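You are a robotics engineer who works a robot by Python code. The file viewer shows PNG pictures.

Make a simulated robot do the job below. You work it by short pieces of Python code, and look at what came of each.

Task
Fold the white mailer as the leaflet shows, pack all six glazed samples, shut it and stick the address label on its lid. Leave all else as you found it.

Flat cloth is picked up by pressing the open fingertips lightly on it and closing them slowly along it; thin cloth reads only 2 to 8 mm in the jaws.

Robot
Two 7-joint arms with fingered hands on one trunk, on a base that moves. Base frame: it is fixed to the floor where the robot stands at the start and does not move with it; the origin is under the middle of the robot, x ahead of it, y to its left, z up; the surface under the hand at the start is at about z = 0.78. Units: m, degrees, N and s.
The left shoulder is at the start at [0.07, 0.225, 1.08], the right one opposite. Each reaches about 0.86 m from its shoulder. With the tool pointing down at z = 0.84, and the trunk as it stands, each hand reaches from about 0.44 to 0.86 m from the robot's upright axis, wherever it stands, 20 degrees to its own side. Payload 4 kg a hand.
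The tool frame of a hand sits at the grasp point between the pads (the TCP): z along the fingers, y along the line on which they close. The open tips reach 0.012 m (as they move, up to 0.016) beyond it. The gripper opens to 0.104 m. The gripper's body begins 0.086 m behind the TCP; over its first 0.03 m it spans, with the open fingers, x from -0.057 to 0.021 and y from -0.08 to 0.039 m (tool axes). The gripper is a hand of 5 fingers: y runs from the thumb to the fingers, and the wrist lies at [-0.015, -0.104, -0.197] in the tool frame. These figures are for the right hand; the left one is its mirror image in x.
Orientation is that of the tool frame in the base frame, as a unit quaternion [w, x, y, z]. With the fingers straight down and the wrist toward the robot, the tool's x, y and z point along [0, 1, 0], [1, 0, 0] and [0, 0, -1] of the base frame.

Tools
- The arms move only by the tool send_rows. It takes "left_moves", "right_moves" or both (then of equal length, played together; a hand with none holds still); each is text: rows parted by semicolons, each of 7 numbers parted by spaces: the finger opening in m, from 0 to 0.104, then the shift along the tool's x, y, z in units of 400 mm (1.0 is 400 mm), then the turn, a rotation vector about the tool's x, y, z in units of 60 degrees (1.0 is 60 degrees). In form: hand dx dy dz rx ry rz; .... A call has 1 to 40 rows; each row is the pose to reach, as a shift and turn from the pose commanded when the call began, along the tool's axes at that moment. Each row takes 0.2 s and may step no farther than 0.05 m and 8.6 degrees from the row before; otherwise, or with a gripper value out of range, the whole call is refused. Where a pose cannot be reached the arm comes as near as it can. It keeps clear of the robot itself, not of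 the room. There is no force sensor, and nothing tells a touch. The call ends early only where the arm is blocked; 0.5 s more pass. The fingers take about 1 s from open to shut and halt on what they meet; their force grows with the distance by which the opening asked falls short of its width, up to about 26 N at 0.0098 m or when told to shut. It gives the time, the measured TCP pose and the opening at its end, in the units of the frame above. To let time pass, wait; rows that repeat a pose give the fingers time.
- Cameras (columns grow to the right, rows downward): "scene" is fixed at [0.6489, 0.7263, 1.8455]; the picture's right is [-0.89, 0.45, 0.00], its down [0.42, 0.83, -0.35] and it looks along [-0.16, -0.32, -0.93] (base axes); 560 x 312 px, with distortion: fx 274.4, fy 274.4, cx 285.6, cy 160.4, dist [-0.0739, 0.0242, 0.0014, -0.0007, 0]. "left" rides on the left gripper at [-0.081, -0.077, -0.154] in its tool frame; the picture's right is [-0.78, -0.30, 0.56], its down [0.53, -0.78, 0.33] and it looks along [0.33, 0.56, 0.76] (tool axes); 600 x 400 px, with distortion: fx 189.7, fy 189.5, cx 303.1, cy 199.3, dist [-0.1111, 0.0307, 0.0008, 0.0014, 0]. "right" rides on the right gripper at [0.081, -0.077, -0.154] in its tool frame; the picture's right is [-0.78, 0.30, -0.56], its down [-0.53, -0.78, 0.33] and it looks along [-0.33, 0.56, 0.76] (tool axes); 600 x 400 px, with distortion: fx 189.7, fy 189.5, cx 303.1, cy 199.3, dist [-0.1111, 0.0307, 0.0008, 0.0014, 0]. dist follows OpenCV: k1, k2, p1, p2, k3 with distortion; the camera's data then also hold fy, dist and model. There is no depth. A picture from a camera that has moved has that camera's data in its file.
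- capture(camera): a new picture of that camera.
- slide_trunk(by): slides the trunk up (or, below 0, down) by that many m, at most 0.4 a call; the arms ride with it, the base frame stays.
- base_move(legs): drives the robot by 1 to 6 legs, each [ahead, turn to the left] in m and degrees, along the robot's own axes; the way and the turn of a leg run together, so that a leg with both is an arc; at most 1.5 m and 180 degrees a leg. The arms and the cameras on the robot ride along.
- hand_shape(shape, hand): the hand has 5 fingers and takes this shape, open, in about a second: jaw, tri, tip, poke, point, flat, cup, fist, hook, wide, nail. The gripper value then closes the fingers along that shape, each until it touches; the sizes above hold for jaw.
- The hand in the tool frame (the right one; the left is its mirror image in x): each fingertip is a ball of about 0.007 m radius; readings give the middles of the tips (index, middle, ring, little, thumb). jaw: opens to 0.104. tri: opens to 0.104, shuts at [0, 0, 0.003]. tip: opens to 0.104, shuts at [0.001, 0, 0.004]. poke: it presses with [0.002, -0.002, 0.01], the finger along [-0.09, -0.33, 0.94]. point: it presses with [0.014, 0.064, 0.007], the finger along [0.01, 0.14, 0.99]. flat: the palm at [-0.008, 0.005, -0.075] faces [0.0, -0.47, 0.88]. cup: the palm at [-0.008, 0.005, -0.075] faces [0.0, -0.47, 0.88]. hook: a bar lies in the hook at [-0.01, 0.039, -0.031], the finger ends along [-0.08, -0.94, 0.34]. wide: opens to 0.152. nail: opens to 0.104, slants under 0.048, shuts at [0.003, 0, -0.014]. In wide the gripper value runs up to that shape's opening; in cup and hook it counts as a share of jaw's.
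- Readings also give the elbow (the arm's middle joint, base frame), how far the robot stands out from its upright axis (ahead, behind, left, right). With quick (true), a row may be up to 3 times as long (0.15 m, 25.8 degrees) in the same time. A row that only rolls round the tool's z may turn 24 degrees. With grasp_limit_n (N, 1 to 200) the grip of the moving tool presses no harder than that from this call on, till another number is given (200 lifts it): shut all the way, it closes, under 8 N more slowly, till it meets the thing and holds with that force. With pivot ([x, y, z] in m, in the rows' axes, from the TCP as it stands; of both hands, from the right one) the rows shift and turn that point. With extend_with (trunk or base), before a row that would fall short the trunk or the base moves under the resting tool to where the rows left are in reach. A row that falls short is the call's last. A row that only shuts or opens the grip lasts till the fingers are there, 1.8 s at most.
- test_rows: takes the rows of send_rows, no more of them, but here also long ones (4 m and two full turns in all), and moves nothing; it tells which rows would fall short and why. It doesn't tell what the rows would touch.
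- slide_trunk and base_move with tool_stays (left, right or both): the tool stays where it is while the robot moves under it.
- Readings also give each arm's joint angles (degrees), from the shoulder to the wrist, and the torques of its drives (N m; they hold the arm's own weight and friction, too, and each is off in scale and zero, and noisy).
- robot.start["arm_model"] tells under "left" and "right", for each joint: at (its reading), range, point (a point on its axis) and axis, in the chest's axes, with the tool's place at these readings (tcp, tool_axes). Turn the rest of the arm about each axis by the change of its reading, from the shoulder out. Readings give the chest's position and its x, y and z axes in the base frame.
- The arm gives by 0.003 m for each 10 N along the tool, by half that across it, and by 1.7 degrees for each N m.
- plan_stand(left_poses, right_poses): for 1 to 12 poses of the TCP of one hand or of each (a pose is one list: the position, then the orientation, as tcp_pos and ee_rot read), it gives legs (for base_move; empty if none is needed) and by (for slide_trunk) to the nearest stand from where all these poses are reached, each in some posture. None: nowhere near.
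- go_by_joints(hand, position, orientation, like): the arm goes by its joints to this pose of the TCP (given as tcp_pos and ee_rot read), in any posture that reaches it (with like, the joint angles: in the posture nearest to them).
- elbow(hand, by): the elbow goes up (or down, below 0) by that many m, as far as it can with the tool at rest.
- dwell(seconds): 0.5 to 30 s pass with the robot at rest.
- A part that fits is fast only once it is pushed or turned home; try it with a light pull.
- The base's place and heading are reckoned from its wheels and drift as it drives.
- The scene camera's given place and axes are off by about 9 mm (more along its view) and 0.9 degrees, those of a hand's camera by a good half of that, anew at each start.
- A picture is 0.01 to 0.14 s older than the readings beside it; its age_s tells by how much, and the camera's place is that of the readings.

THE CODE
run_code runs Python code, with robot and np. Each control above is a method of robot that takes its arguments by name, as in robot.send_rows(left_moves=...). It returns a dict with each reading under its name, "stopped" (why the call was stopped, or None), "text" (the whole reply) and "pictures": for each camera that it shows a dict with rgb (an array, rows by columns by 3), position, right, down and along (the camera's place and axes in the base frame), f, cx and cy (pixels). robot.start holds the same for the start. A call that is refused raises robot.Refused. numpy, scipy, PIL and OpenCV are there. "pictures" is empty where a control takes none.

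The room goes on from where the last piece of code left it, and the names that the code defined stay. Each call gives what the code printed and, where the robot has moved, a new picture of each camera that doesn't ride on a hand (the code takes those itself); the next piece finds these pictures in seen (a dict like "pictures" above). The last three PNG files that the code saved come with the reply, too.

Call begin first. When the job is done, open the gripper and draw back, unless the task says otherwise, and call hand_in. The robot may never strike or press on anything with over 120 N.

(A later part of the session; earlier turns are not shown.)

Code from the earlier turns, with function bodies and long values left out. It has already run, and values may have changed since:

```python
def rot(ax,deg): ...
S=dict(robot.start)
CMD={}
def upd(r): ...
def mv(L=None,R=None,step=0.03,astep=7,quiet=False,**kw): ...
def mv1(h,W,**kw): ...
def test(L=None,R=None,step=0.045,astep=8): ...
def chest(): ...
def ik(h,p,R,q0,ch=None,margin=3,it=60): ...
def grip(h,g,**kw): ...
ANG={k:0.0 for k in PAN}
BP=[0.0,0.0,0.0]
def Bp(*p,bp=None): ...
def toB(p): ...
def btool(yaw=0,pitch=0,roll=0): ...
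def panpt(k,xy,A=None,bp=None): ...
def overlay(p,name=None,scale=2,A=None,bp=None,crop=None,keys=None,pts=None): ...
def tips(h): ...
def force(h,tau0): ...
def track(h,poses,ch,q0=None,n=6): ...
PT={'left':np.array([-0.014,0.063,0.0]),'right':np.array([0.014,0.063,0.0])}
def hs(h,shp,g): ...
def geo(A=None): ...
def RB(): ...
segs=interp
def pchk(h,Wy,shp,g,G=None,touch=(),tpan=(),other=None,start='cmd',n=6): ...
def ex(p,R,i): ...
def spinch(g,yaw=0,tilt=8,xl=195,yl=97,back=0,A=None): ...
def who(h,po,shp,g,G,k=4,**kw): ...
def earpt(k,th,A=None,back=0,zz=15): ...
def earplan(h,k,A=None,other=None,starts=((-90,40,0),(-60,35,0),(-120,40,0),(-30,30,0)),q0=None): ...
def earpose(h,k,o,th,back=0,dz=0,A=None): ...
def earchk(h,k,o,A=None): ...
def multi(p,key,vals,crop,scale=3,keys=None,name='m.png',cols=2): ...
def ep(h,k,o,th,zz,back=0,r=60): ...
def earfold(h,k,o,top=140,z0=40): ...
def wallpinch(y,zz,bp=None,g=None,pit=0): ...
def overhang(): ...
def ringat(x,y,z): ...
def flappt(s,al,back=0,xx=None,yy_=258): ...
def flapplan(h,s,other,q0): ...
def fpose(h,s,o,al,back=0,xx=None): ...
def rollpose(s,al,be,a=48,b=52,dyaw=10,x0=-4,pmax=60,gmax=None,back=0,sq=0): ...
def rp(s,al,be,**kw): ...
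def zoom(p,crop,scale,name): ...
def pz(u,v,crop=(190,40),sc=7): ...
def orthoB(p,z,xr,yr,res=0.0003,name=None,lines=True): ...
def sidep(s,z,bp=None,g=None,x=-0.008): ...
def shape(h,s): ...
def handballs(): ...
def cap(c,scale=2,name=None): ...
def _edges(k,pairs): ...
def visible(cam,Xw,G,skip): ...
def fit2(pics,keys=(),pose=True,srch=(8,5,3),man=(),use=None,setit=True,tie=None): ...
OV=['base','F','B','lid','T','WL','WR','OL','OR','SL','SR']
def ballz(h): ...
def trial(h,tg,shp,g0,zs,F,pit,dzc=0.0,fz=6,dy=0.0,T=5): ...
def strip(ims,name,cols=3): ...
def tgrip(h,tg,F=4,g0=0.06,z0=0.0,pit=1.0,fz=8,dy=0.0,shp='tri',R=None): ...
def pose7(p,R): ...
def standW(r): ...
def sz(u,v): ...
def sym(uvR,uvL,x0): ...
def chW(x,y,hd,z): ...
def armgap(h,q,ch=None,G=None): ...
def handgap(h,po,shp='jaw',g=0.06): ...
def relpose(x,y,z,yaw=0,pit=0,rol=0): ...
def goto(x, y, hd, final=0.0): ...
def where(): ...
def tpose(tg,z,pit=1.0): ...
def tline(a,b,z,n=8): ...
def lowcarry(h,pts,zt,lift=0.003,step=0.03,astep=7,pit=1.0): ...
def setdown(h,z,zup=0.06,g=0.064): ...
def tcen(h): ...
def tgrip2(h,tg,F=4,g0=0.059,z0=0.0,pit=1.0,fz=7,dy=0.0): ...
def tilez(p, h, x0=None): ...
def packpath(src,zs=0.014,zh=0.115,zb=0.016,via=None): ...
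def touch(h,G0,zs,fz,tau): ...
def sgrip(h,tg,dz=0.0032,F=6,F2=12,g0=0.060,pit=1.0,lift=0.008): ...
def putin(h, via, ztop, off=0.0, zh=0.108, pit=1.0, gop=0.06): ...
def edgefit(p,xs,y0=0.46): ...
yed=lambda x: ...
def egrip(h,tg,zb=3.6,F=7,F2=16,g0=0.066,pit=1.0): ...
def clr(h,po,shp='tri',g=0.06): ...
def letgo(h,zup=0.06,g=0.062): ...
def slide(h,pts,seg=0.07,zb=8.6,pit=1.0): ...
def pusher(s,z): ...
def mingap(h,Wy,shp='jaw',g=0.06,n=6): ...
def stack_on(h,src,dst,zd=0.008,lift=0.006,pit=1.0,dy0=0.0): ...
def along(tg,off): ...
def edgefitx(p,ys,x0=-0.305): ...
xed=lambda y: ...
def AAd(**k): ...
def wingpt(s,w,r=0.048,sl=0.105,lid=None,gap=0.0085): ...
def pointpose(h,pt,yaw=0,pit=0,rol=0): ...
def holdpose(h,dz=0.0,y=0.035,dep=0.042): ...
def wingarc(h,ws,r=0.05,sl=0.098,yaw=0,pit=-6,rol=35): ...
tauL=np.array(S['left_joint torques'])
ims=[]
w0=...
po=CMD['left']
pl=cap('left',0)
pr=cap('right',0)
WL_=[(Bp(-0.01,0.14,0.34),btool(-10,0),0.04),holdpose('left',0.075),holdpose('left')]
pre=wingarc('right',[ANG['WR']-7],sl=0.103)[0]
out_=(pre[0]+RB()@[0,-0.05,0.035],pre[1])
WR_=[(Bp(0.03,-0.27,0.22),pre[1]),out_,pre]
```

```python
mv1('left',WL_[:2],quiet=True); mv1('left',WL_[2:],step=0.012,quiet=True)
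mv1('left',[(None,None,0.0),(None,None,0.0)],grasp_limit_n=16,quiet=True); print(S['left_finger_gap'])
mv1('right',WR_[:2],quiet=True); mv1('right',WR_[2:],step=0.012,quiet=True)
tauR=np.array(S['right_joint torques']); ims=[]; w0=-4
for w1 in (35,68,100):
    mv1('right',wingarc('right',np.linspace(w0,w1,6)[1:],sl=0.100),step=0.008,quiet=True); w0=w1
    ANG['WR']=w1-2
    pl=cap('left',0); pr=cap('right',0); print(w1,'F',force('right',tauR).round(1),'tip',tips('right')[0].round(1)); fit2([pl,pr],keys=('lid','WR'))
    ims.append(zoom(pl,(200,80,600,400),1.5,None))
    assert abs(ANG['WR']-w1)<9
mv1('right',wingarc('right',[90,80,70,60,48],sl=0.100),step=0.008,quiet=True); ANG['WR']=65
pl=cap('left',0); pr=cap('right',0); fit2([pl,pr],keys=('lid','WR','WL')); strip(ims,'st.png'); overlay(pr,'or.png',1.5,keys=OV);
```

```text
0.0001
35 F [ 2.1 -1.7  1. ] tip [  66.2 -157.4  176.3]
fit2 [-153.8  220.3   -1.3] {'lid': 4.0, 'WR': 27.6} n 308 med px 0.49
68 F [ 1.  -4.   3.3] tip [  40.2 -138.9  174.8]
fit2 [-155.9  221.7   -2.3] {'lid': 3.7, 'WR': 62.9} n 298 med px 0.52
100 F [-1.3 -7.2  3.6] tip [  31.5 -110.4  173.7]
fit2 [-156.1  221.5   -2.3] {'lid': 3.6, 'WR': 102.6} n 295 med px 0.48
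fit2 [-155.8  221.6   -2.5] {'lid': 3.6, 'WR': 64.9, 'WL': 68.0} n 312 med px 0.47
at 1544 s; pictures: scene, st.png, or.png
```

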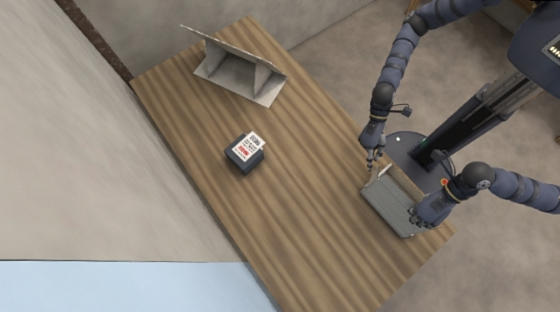

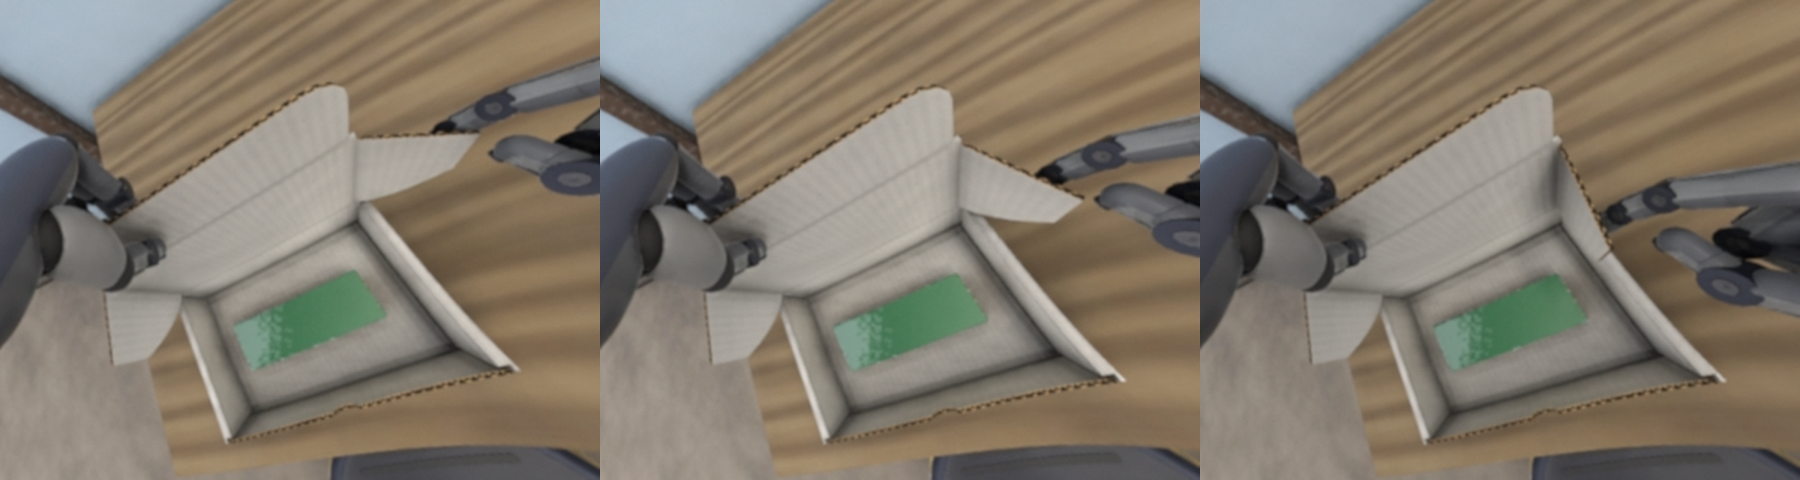

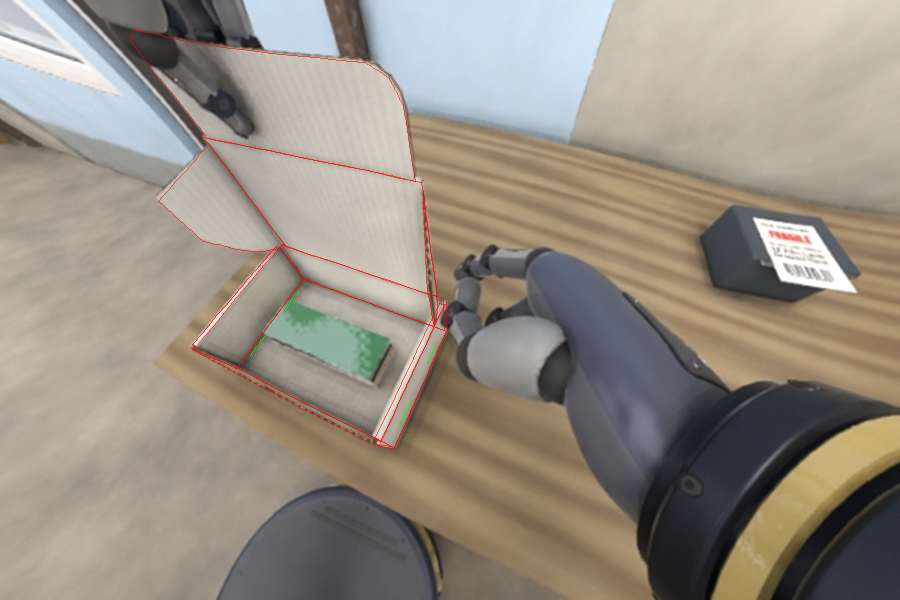

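```python
po=CMD['right']; mv1('right',[(po[0]+RB()@[0,-0.05,0.03],po[1]),(Bp(-0.10,-0.22,0.22),btool(0,20,15))],quiet=True)
ANG['WL']=66
def lidpt(s,y,side=1,lid=None,gap=0.0085): return panpt('lid',[[152+s*1000,y*1000,side*gap*1000]],AAd(lid=ANG['lid'] if lid is None else lid))[0]
def tuckpt(t,r=0.055,y=0.0,lid=None,gap=0.0085): return panpt('T',[[302+r*1000,y*1000,-gap*1000]],AAd(T=t,lid=ANG['lid'] if lid is None else lid))[0]
sp=lidpt(0.120,-0.015); print(toB(sp))
G100=geo(AAd(T=102)); qR=np.array(S['right_joint angles']); cp,cR=chest()
for cz in (0.0,-0.07):
  ch=(cp+[0,0,cz],cR)
  for o in ((10,72,0),(20,78,25),(25,85,50),(35,90,80),(25,90,80)):
    po=pointpose('right',sp,*o); seq=[(Bp(-0.10,-0.22,0.22),btool(0,20,15)),(po[0]+RB()@[-0.14,-0.03,0.0],po[1]),po]
    ps=[x for seg in segs(seq[1:],5,seq[0]) for x in seg]; b=track('right',ps,ch,q0=qR)
    print(cz,o,who('right',po,'point',0,G100,k=4),b[0][0]==len(ps),round(b[0][1]),b[1][-1].round(),armgap('right',b[1][-1],ch,G100))
```

```text
[ 0.0724 -0.015   0.197 ]
0.0 (10, 72, 0) {'itip': 1, 'i0': 4, 'i1': 4, 'i2': 4} True 5 [ 10. -17.  11.  31. -23.  67.  -4.] {'leaf': 586, 'box': 33, 'low': 49, 'elb': [-0.5, 0.09, 0.34]}
0.0 (20, 78, 25) {'flange': -8, 'itip': 1, 'i2': 4, 'i1': 10} False 5 [ 19. -14.   2.   7.  -9.  84.  16.] {'leaf': 585, 'box': 51, 'low': 27, 'elb': [-0.46, 0.08, 0.35]}
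0.0 (25, 85, 50) {'flange': -2, 'itip': 0, 'i2': 4, 'palm': 4} False 4 [ 19. -19.  -0.   7.   2.  84.  35.] {'leaf': 616, 'box': 63, 'low': 39, 'elb': [-0.46, 0.1, 0.36]}
0.0 (35, 90, 80) {'itip': 1, 'i2': 4, 't1': 12, 't2': 13} True 3 [  4. -20. -11.  42.  17.  53.  50.] {'leaf': 656, 'box': 71, 'low': 90, 'elb': [-0.54, 0.12, 0.34]}
0.0 (25, 90, 80) {'itip': 1, 'i2': 4, 't1': 13, 'ttip': 13} True 3 [ 15. -20. -32.  25.  52.  70.  40.] {'leaf': 644, 'box': 65, 'low': 90, 'elb': [-0.49, 0.12, 0.36]}
-0.07 (10, 72, 0) {'itip': 1, 'i0': 4, 'i1': 4, 'i2': 4} True 3 [ -3. -20.   4.  63. -25.  49.   2.] {'leaf': 588, 'box': 33, 'low': 49, 'elb': [-0.58, 0.11, 0.27]}
-0.07 (20, 78, 25) {'flange': -8, 'itip': 1, 'i2': 4, 'i1': 10} True 6 [  3. -17.  -1.  50. -13.  58.  20.] {'leaf': 601, 'box': 22, 'low': 24, 'elb': [-0.54, 0.1, 0.27]}
-0.07 (25, 85, 50) {'flange': -2, 'itip': 0, 'i2': 4, 'palm': 4} True 3 [  4. -20.  -6.  46.   3.  60.  31.] {'leaf': 639, 'box': 31, 'low': 29, 'elb': [-0.54, 0.11, 0.27]}
-0.07 (35, 90, 80) {'itip': 1, 'i2': 4, 't1': 12, 't2': 13} True 3 [ -6. -20. -16.  67.  24.  38.  40.] {'leaf': 666, 'box': 71, 'low': 89, 'elb': [-0.59, 0.12, 0.27]}
-0.07 (25, 90, 80) {'itip': 1, 'i2': 4, 't1': 13, 'ttip': 13} True 3 [  0. -20. -24.  58.  44.  53.  25.] {'leaf': 660, 'box': 65, 'low': 89, 'elb': [-0.56, 0.12, 0.27]}
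at 1547 s; pictures: scene
```

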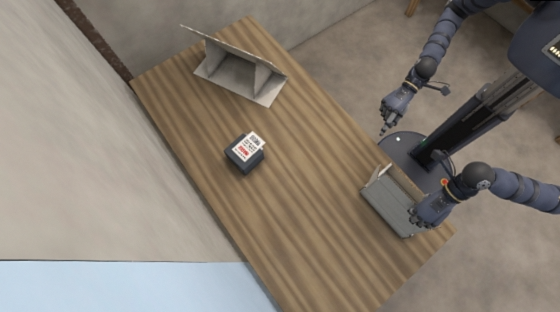

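```python
qL=np.array(S['left_joint angles']); ts=[0,20,40,60,80,98]
for cz in (-0.05,-0.09):
  ch=(cp+[0,0,cz],cR)
  for yS in (-0.02,):
   sp=lidpt(0.120,yS)
   for o in ((42,85,80),(50,85,80),(50,78,75),(58,85,80)):
    po=pointpose('right',sp,*o); seq=[(Bp(-0.10,-0.22,0.22),btool(0,20,15)),(po[0]+RB()@[-0.14,-0.03,0.0],po[1]),po]
    ps=[x for seg in segs(seq[1:],5,seq[0]) for x in seg]; b=track('right',ps,ch,q0=qR)
    print(cz,o,who('right',po,'point',0,G100,k=5),b[0][0]==len(ps),round(b[0][1]),b[1][-1].round())
  for o in ((0,-6,-35),(0,-8,-50),(-20,-6,-25),(15,-8,-45)):
    sq=[pointpose('left',tuckpt(t,0.052,0.0),*o) for t in ts]; q,e=ik('left',*sq[0],qL,ch); b=track('left',sq,ch,q0=q)
    print('  L',o,b[0][0]==len(sq),round(b[0][1]),b[1][0].round(),[list(who('left',po,'point',0,geo(AAd(T=t)),k=1,touch=('itip','i2'),tpan=('T',)).items())[0] for po,t in zip(sq,ts)])
```

```text
-0.05 (42, 85, 80) {'itip': 1, 'i2': 3, 't1': 11, 't2': 11, 'ttip': 12} True 13 [ -6. -10. -19.  70.  16.  30.  55.]
-0.05 (50, 85, 80) {'itip': 1, 'i2': 3, 't2': 11, 't1': 12, 'ttip': 12} True 14 [ -4.  -0. -27.  73.  22.  28.  59.]
-0.05 (50, 78, 75) {'itip': 1, 'i2': 2, 'i1': 11, 'ttip': 14, 't2': 14} True 14 [  1.   8. -35.  72.  24.  29.  61.]
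-0.05 (58, 85, 80) {'itip': 1, 'i2': 2, 'i1': 11, 't2': 11, 't1': 12} True 14 [  1.  10. -36.  74.  28.  28.  64.]
  L (0, -6, -35) True 29 [ 29.  26. -41. 107.  39. -65.  56.] [('i1', 1), ('i1', 6), ('m1', 5), ('r1', 7), ('r1', 11), ('itip', 12)]
  L (0, -8, -50) True 34 [ 25.  30. -38. 102.  56. -50.  48.] [('i1', 1), ('r0', 0), ('r0', -1), ('r0', 0), ('r0', 4), ('r1', 8)]
  L (-20, -6, -25) True 36 [ 40.  28. -46.  99.  56. -69.  31.] [('r1', -5), ('r1', -4), ('r1', 3), ('r1', 9), ('itip', 12), ('itip', 12)]
  L (15, -8, -45) True 26 [ 21.  23. -39. 111.  26. -59.  72.] [('i1', -5), ('i1', 2), ('i1', 7), ('i1', 10), ('itip', 12), ('itip', 12)]
-0.09 (42, 85, 80) {'itip': 1, 'i2': 3, 't1': 11, 't2': 11, 'ttip': 12} True 7 [-10. -12. -17.  81.  15.  23.  53.]
-0.09 (50, 85, 80) {'itip': 1, 'i2': 3, 't2': 11, 't1': 12, 'ttip': 12} True 7 [ -7.  -1. -25.  83.  22.  20.  56.]
-0.09 (50, 78, 75) {'itip': 1, 'i2': 2, 'i1': 11, 'ttip': 14, 't2': 14} True 7 [ -2.   9. -32.  82.  26.  21.  57.]
-0.09 (58, 85, 80) {'itip': 1, 'i2': 2, 'i1': 11, 't2': 11, 't1': 12} True 7 [ -2.  10. -33.  84.  30.  20.  59.]
  L (0, -6, -35) True 25 [ 32.  26. -39. 110.  41. -71.  57.] [('i1', 1), ('i1', 6), ('m1', 5), ('r1', 7), ('r1', 11), ('itip', 12)]
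  L (0, -8, -50) True 29 [ 27.  29. -35. 107.  56. -56.  51.] [('i1', 1), ('r0', 0), ('r0', -1), ('r0', 0), ('r0', 4), ('r1', 8)]
  L (-20, -6, -25) True 32 [ 43.  28. -43. 101.  57. -74.  34.] [('r1', -5), ('r1', -4), ('r1', 3), ('r1', 9), ('itip', 12), ('itip', 12)]
  L (15, -8, -45) True 22 [ 24.  23. -37. 115.  28. -66.  73.] [('i1', -5), ('i1', 2), ('i1', 7), ('i1', 10), ('itip', 12), ('itip', 12)]
at 1547 s; pictures: none, as the robot has not moved
```

```python
OFJ=np.array([0.003,0.033,0.004])
def tuckpush(t,r=0.054,y=-0.003): R=btool(0,2+22*t/98); return (tuckpt(t,r,y)-R@OFJ,R)
sp=lidpt(0.120,-0.004); SUP=pointpose('right',sp,52,84,80)
WR_=[(Bp(-0.12,-0.19,0.20),btool(25,50,40)),(SUP[0]+RB()@[-0.11,-0.03,0.0],SUP[1]),(SUP[0]+RB()@[-0.015,0,0.0],SUP[1])]
pchk('right',WR_,'point',0); r=test(R=WR_+[SUP]); ok='every row' in r['text']
print([list(who('left',tuckpush(t),'jaw',0.05,geo(AAd(T=t)),k=3).items()) for t in ts]); r=test(L=[tuckpush(t) for t in ts])
def hh_gap(pl_,shl,gl,pr_,shr,gr):
    a=hs('left',shl,gl); b=hs('right',shr,gr); A=pl_[0]+a[1]@pl_[1].T; B_=pr_[0]+b[1]@pr_[1].T
    D=np.linalg.norm(A[:,None]-B_[None],axis=2)-a[2][:,None]-b[2][None]; i,j=np.unravel_index(D.argmin(),D.shape); return a[0][i],b[0][j],round(D.min()*1000)
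print([hh_gap(tuckpush(t),'jaw',0.05,SUP,'point',0) for t in ts],[hh_gap(CMD['left'],'jaw',0.0,w,'point',0) for w in WR_])
```

```text
gaps ['itip 101', 'l1 48', 'itip 15']
15 rows: every row is in reach
right fingertips at the last pose, as now bent (base frame): [[0.241, 0.753, 0.975], [0.159, 0.721, 0.941], [0.157, 0.717, 0.926], [0.157, 0.712, 0.914], [0.201, 0.739, 0.974]]
[[('ltip', -4), ('rtip', -1), ('itip', 0)], [('mtip', 0), ('itip', 0), ('rtip', 0)], [('mtip', 0), ('itip', 0), ('rtip', 2)], [('itip', 0), ('mtip', 0), ('rtip', 3)], [('itip', 0), ('mtip', 0), ('rtip', 3)], [('itip', 0), ('mtip', 0), ('rtip', 4)]]
7 rows: every row is in reach
left fingertips at the last pose, as now bent (base frame): [[0.168, 0.729, 0.994], [0.166, 0.747, 0.996], [0.161, 0.762, 0.998], [0.154, 0.777, 1.009], [0.156, 0.733, 0.99]]
[('ttip', 'ttip', 71), ('ttip', 't1', 68), ('ttip', 't1', 57), ('ttip', 't1', 42), ('ttip', 't0', 22), ('ttip', 't0', 2)] [('cam', 'itip', 209), ('t2', 'itip', 130), ('ttip', 'itip', 56)]
at 1547 s; pictures: scene
```

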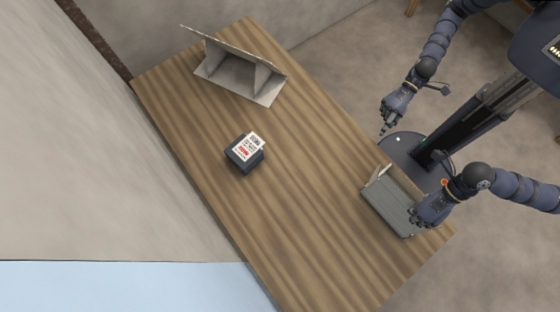

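```python
def tuckpush(t,r=0.056,y=-0.003): R=btool(0,0-8*t/98); return (tuckpt(t,r,y)-R@OFJ,R)
print([list(who('left',tuckpush(t),'jaw',0.05,geo(AAd(T=t)),k=4).items()) for t in (0,20,98)]); r=test(L=[tuckpush(t) for t in ts]); okL='every row' in r['text']
print([hh_gap(tuckpush(t),'jaw',0.05,SUP,'point',0) for t in ts[-2:]])
assert ok and okL
mv1('right',WR_); mv1('right',[SUP],step=0.005); print(tips('right')[0])
pl=cap('left',1.5,'l.png'); pr=cap('right',1.5,'r.png')
```

```text
[[('ltip', -2), ('itip', 0), ('mtip', 0), ('rtip', 0)], [('mtip', 0), ('itip', 0), ('rtip', 1), ('i2', 3)], [('itip', 1), ('mtip', 1), ('m2', 4), ('i2', 4)]]
7 rows: every row is in reach
left fingertips at the last pose, as now bent (base frame): [[0.164, 0.728, 1.011], [0.163, 0.746, 1.012], [0.159, 0.762, 1.015], [0.158, 0.778, 1.027], [0.151, 0.732, 1.014]]
[('itip', 'ttip', 36), ('mtip', 't2', 19)]
right p [0.1701 0.7722 0.9504] err mm [ 2.7  2.1 -2. ] deg 0.1 gap 0.0001 q [1.5, 0.2, -33.4, 57.5, 22.8, 38.5, 63.0] elb [-0.1744, 0.4465, 1.1021]
right p [0.1837 0.7735 0.9491] err mm [ 1.5  0.6 -3.3] deg 0.3 gap 0.0962 q [3.9, -0.2, -33.4, 54.5, 22.9, 39.2, 63.9] elb [-0.1619, 0.4486, 1.104]
[ 72.5772  -3.1538 193.841 ]
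at 1552 s; pictures: scene, l.png, r.png
```

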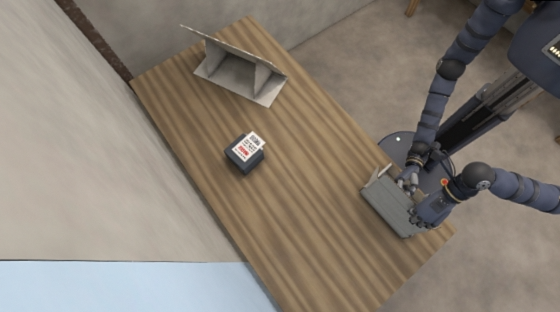

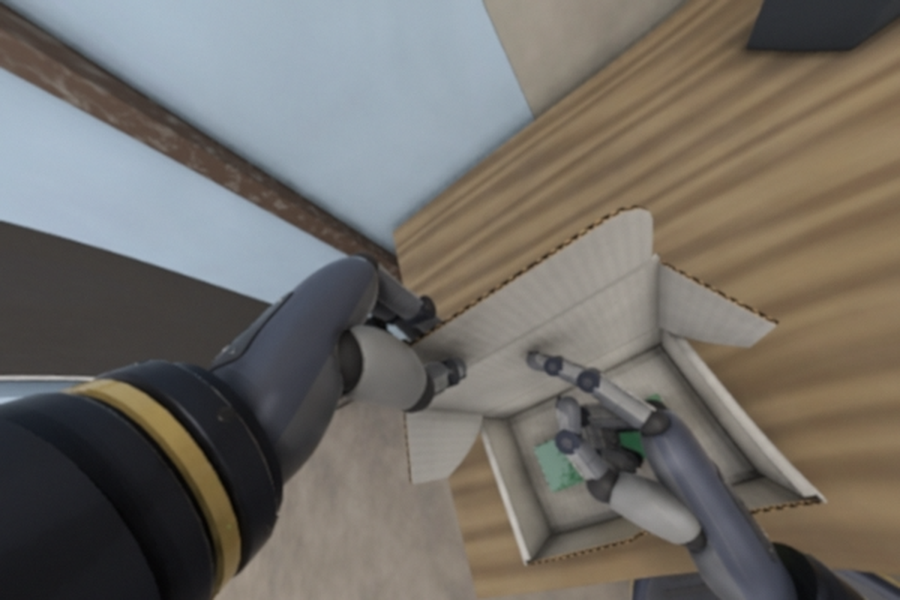

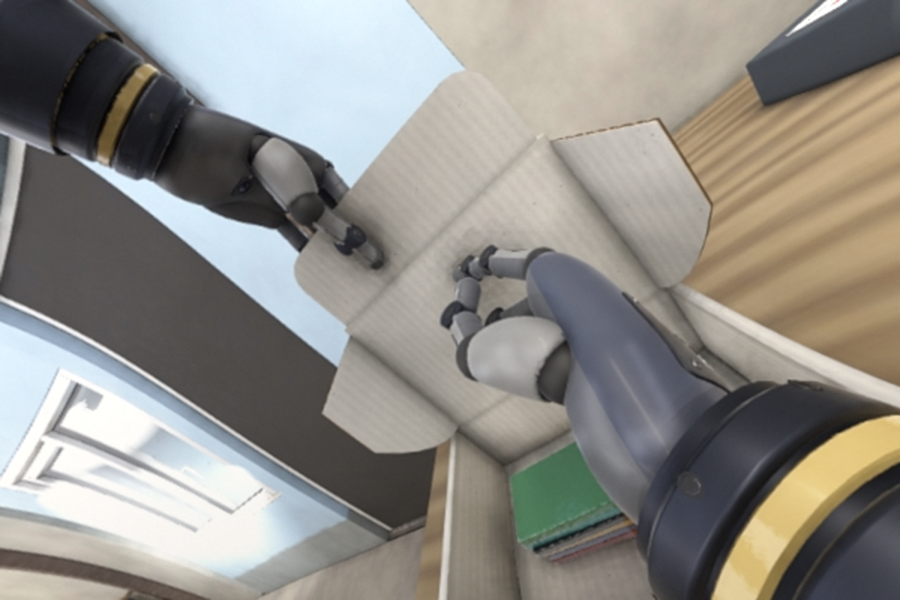

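```python
mv1('right',[(SUP[0]+RB()@[0.001,0,0.004],SUP[1])],quiet=True)
mv1('left',[(None,None,0.05)],grasp_limit_n=200,quiet=True)
po=tuckpush(0); mv1('left',[(po[0]+RB()@[0.015,0,0],po[1]),(po[0]+RB()@[0.003,0,0],po[1])],step=0.01,quiet=True)
tauL=np.array(S['left_joint torques']); tauR=np.array(S['right_joint torques']); ims=[]; t0=0; LID0=ANG['lid']; BP0=BP.copy()
path=[tuckpush(t) for t in np.linspace(0,98,15)]
for a,b_,t1 in ((1,5,28),(5,9,56)):
    mv1('left',path[a:b_],step=0.008,quiet=True); ANG['T']=t1-6
    pl=cap('left',0); pr=cap('right',0); print(t1,'FL',force('left',tauL).round(1),'FR',force('right',tauR).round(1),tips('right')[0].round(1)); fit2([pl,pr],keys=('lid','T'))
    ims.append(zoom(pr,(100,0,500,330),1.5,None))
strip(ims,'st.png'); overlay(pr,'or.png',1.5,keys=OV);
```

```text
28 FL [3.9 0.5 1.2] FR [-6.5 -2.   1.6] [ 71.2  -3.4 199.3]
fit2 [-153.3  223.6   -1.5] {'lid': 5.2, 'T': 19.8} n 180 med px 0.49
56 FL [3.6 0.  5.4] FR [-7.8  2.3  1.6] [ 69.2  -6.9 197.6]
fit2 [-151.8  222.9   -1.6] {'lid': 5.7, 'T': 47.5} n 193 med px 0.41
at 1560 s; pictures: scene, st.png, or.png
```

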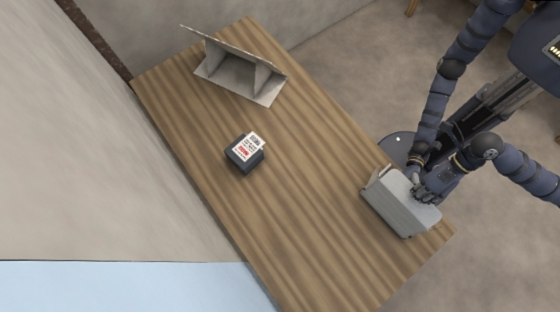

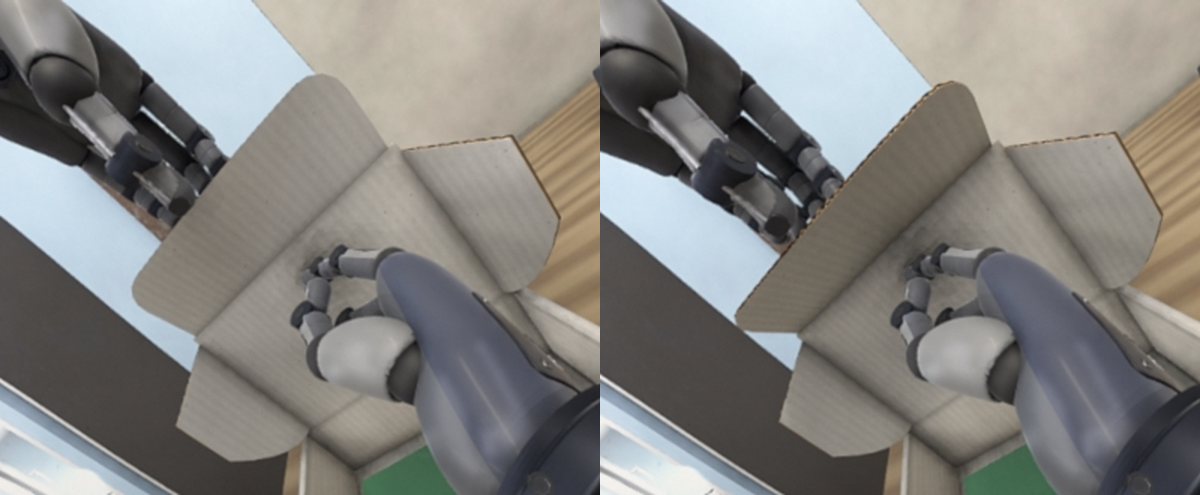

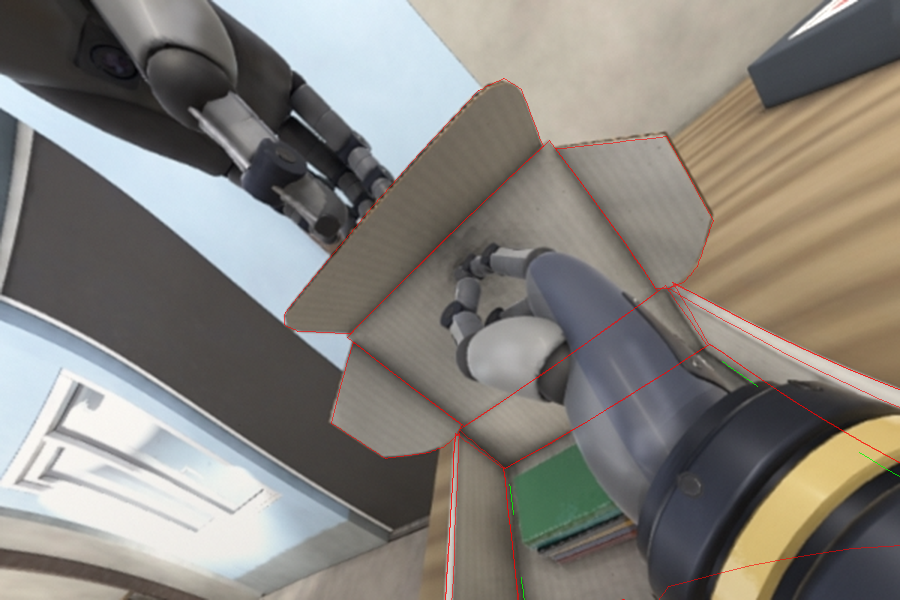

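```python
ims=[]
for a,b_,t1 in ((9,12,77),(12,15,98)):
    mv1('left',path[a:b_],step=0.008,quiet=True); ANG['T']=t1-7
    pl=cap('left',0); pr=cap('right',0); print(t1,'FL',force('left',tauL).round(1),'FR',force('right',tauR).round(1),tips('right')[0].round(1)); fit2([pl,pr],keys=('lid','T'))
overlay(pl,'ol.png',1.5,keys=OV); overlay(pr,'or.png',1.5,keys=OV);
```

```text
77 FL [1.8 1.  6.2] FR [-5.5  3.   0.5] [ 71.1  -5.4 197.4]
fit2 [-152.2  222.6   -1.4] {'lid': 4.2, 'T': 73.5} n 187 med px 0.62
98 FL [-0.1  1.   7.3] FR [-3.   1.4  0.2] [ 71.4  -8.1 198.3]
fit2 [-151.5  223.3   -1.4] {'lid': 3.4, 'T': 94.6} n 170 med px 0.44
at 1562 s; pictures: scene, ol.png, or.png
```

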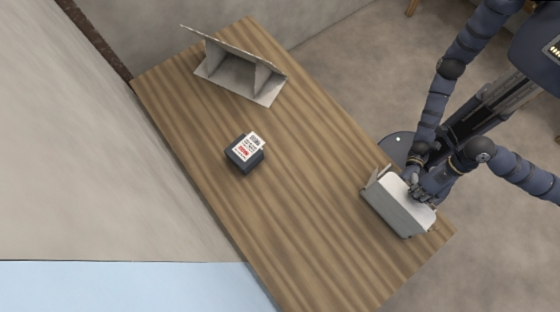

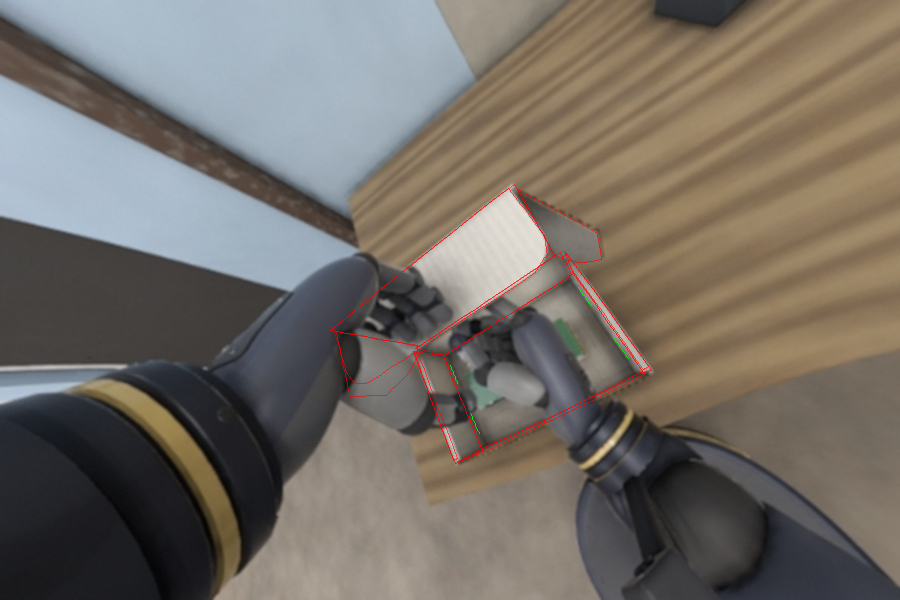

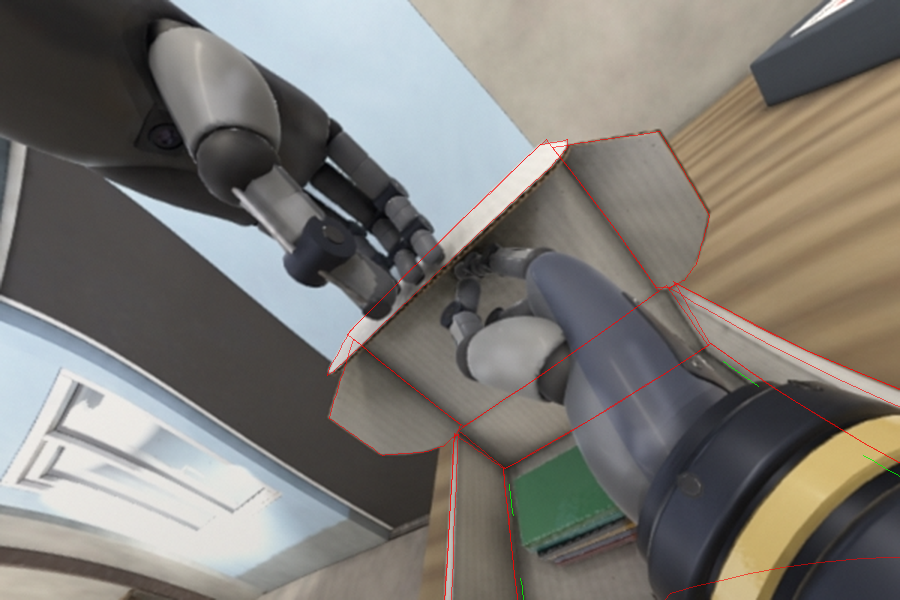

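```python
mv1('left',path[13:6:-1],step=0.01,quiet=True); ANG['T']=60
po=CMD['left']; WL_=[(po[0]+RB()@[0.0,0,0.035],po[1]),(Bp(-0.02,0.22,0.32),btool(-10,0)),(Bp(-0.06,0.26,0.24),btool(-10,0,-20))]
pchk('left',WL_,'jaw',0.05); mv1('left',WL_[:1],step=0.012,quiet=True); mv1('left',WL_[1:],quiet=True)
WR2=[WR_[2],WR_[1],WR_[0],(Bp(-0.06,-0.25,0.22),btool(10,10,20))]; pchk('right',WR2,'point',0); r=test(R=WR2); assert 'every row' in r['text']
mv1('right',WR2[:1],step=0.008,quiet=True); mv1('right',WR2[1:])
shape('left','point'); CMD['left'][2]=0.0
pl=cap('left',0); pr=cap('right',0); fit2([pl,pr],keys=('lid','T','WL','WR'),srch=(12,6,3)); overlay(pl,'ol.png',1.5,keys=OV); overlay(pr,'or.png',1.5,keys=OV);
```

```text
gaps ['itip 13', 'itip 39', 'itip 116']
gaps ['itip 7', 'itip 36', 'l1 62', 'itip 92']
16 rows: every row is in reach
right fingertips at the last pose, as now bent (base frame): [[0.22, 0.52, 1.014], [0.161, 0.456, 1.047], [0.163, 0.44, 1.046], [0.167, 0.428, 1.046], [0.188, 0.504, 1.034]]
right p [0.1653 0.4881 1.0017] err mm [2.8 0.5 1.7] deg 0.1 gap 0.0961 q [-4.6, 61.5, -31.5, 114.3, 27.5, -25.3, 51.6] elb [-0.1327, 0.1497, 1.2618]
left point 0.0 [[-0.0149, 0.0637, 0.0003], [0.0099, -0.0074, -0.0553], [0.0253, -0.0098, -0.0582], [0.0376, -0.0098, -0.0609], [-0.0185, 0.0323, -0.0272]]
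fit2 [-155.1  224.4   -1.5] {'lid': -1.2, 'T': 61.5, 'WL': 63.7, 'WR': 64.5} n 376 med px 0.31
at 1574 s; pictures: scene, ol.png, or.png
```

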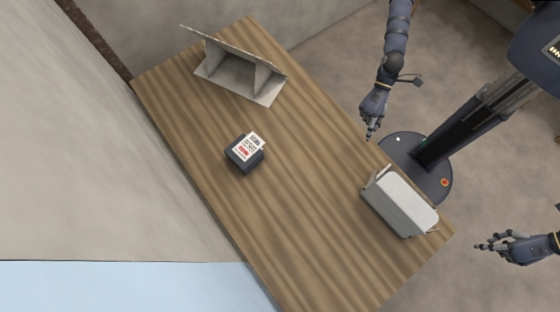

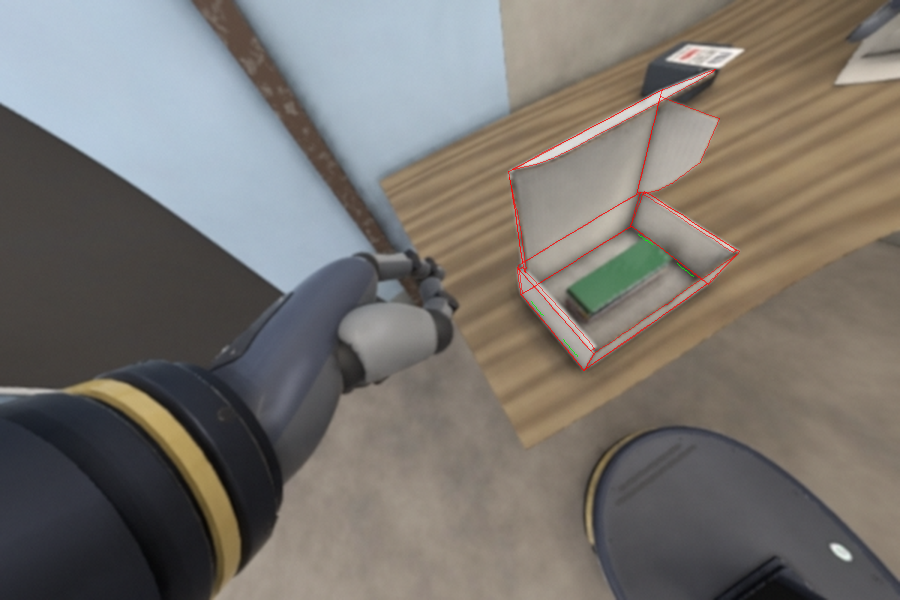

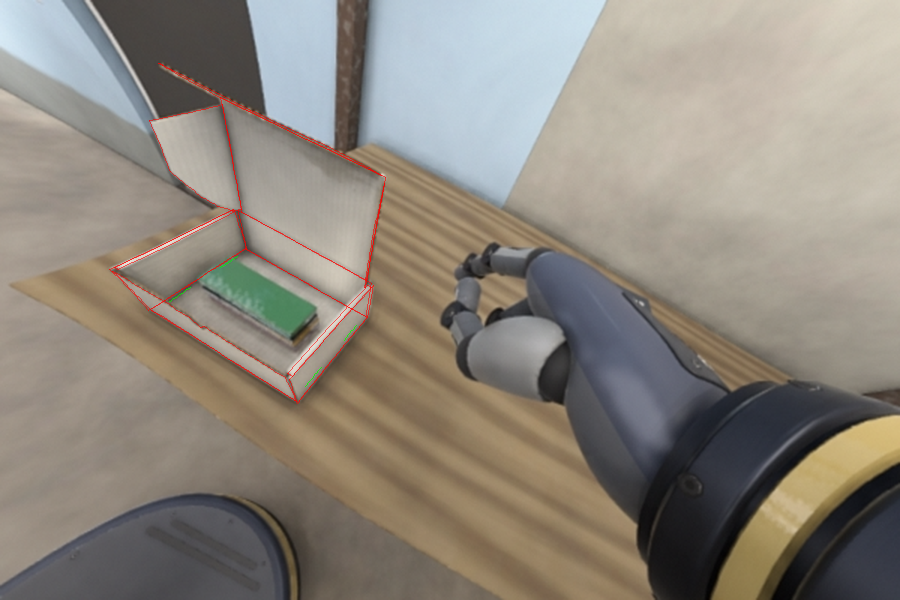

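```python
def wsq(h,w,lid,r=0.029,sl=0.120,rol=48,pit=-4):
    s='L' if h=='left' else 'R'; sg=1 if h=='left' else -1
    return pointpose(h,wingpt(s,w,r,sl,lid)[0],0,pit,-sg*rol)
L0=ANG['lid']; lids=np.linspace(L0,72,11)
for hh in ('left','right'):
    print(hh,[list(who(hh,wsq(hh,96,l),'point',0,geo(AAd(WL=96,WR=96,lid=l)),k=2,touch=('itip','i2'),tpan=('WL','WR')).items()) for l in lids[::2]])
preL=wsq('left',50,L0); preR=wsq('right',50,L0)
WL_=[(preL[0]+RB()@[-0.02,0.06,0.02],preL[1]),preL]; WR_=[(preR[0]+RB()@[-0.02,-0.06,0.02],preR[1]),preR]
pchk('left',WL_,'point',0); pchk('right',WR_,'point',0)
r=test(L=WL_+[wsq('left',96,l) for l in lids],R=WR_+[wsq('right',96,l) for l in lids])
print(toB(wingpt('L',96,0.029,0.12,72)[0]))
```

```text
left [[('itip', 12), ('i2', 16)], [('itip', 12), ('i2', 16)], [('itip', 13), ('i2', 16)], [('itip', 12), ('i2', 15)], [('itip', 12), ('i2', 15)], [('itip', 7), ('i2', 10)]]
right [[('itip', 12), ('i2', 16)], [('itip', 13), ('i2', 16)], [('itip', 13), ('i2', 16)], [('itip', 12), ('i2', 15)], [('itip', 12), ('i2', 15)], [('itip', 7), ('i2', 10)]]
gaps ['itip 54', 'itip 7']
gaps ['itip 55', 'itip 8']
17 rows: every row is in reach
left fingertips at the last pose, as now bent (base frame): [[0.106, 0.85, 0.873], [0.028, 0.895, 0.895], [0.022, 0.907, 0.886], [0.02, 0.918, 0.879], [0.074, 0.862, 0.895]]
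right fingertips at the last pose, as now bent (base frame): [[0.152, 0.623, 0.872], [0.1, 0.55, 0.896], [0.101, 0.535, 0.888], [0.103, 0.525, 0.882], [0.126, 0.6, 0.894]]
[-0.0414  0.1154  0.0934]
at 1574 s; pictures: scene
```

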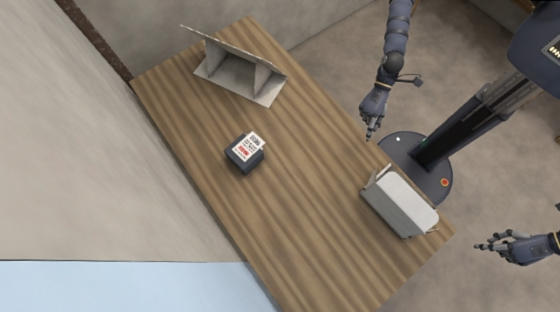

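```python
mv(L=WL_[:1],R=WR_[:1],quiet=True); mv(L=WL_[1:],R=WR_[1:],step=0.012,quiet=True)
pl=cap('left',0); pr=cap('right',0); fit2([pl,pr],keys=('lid','T','WL','WR')); L0=ANG['lid']
tauL=np.array(S['left_joint torques']); tauR=np.array(S['right_joint torques'])
mv(L=[wsq('left',w,L0) for w in (60,70,80,88,97)],R=[wsq('right',w,L0) for w in (60,70,80,88,97)],step=0.005,quiet=True)
ANG['WL']=ANG['WR']=92
pl=cap('left',0); pr=cap('right',0); print(force('left',tauL).round(1),force('right',tauR).round(1),tips('left')[0].round(1),tips('right')[0].round(1)); fit2([pl,pr],keys=('lid','T','WL','WR'))
overlay(pl,'ol.png',1.5,keys=OV); overlay(pr,'or.png',1.5,keys=OV); pl2=zoom(pl,(230,60,530,330),3,'zl.png')
```

```text
fit2 [-151.4  224.4   -1.4] {'lid': 0.2, 'T': 59.1, 'WL': 64.7, 'WR': 65.5} n 326 med px 0.46
[-0.8  4.9  2.5] [-3.2 -8.   3.6] [ 63.3 118.6 197.8] [  64.9 -116.9  196.5]
fit2 [-150.8  223.3   -1.3] {'lid': 1.1, 'T': 58.8, 'WL': 87.4, 'WR': 96.0} n 302 med px 0.34
at 1579 s; pictures: scene, ol.png, or.png, zl.png
```

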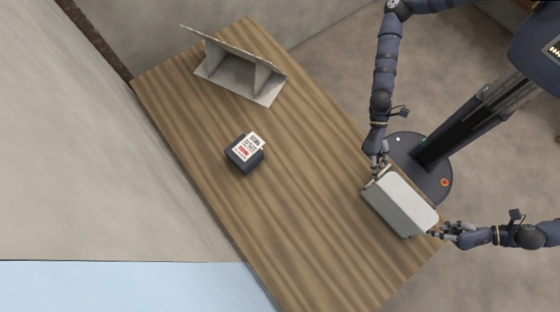

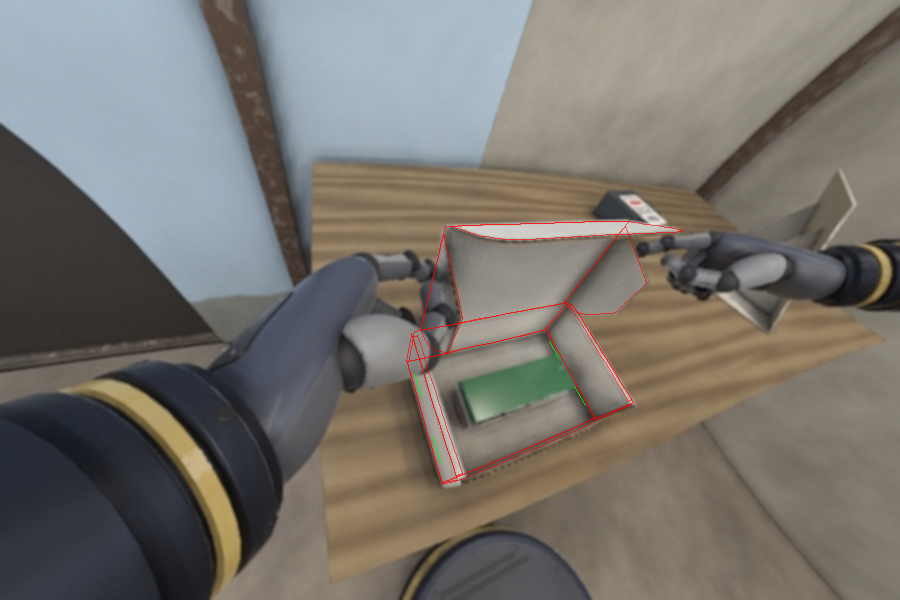

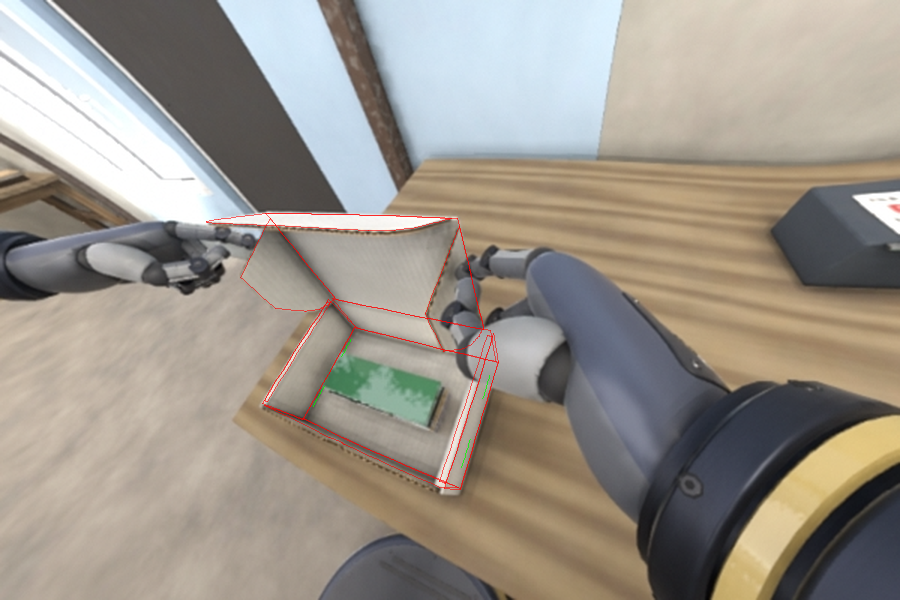

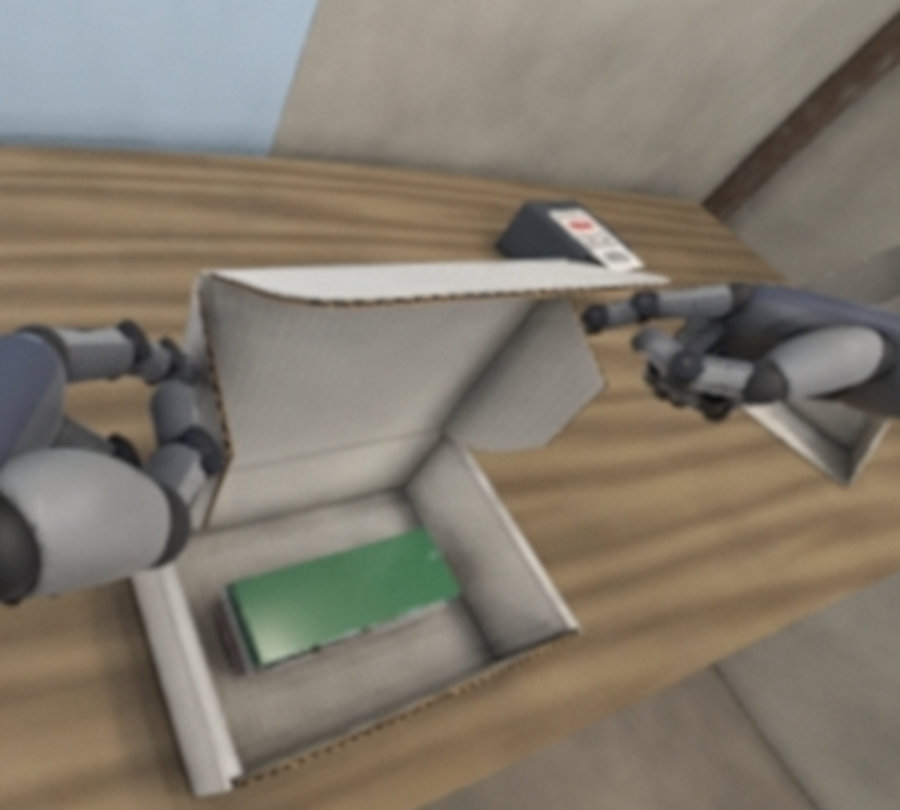

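```python
po=CMD['left']; mv1('left',[(po[0]+RB()@[0,-0.003,0],po[1])],quiet=True)
HINGE=panpt('lid',[[152,0,0]])[0]; YB=RB()[:,1]
C0={hh:(CMD[hh][0]+CMD[hh][1]@PT[hh],CMD[hh][1]) for hh in ('left','right')}
def swing(hh,a,dy=0.0):
    c,R=C0[hh]; sg=1 if hh=='left' else -1; return (HINGE+rot(YB,-a)@(c-HINGE)-R@PT[hh]+YB*sg*dy,R)
print(toB(swing('left',70)[0]+C0['left'][1]@PT['left']))
mv(L=[swing('left',a) for a in (5,10,15,19)],R=[swing('right',a) for a in (5,10,15,19)],step=0.012,quiet=True)
ANG['lid']=16; ANG['WL']=93
pl=cap('left',0); pr=cap('right',0); print(force('left',tauL).round(1),force('right',tauR).round(1),tips('left')[0].round(1),tips('right')[0].round(1)); fit2([pl,pr],keys=('lid','T','WL','WR','F'))
overlay(pl,'ol.png',1.5,keys=OV); overlay(pr,'or.png',1.5,keys=OV); strip([zoom(pl,(230,80,480,330),3,None),zoom(pr,(120,80,370,330),3,None)],'z.png');
```

```text
[-0.041   0.1129  0.0968]
[1.7 2.2 0.7] [ 1.6 -1.9 -0.8] [ 22.5 113.8 185.4] [  20.9 -114.1  181.4]
fit2 [-154.1  223.5   -1.4] {'lid': 14.2, 'T': 55.7, 'WL': 101.6, 'WR': 101.8, 'F': 86.2} n 276 med px 0.48
at 1581 s; pictures: scene, ol.png, or.png, z.png
```

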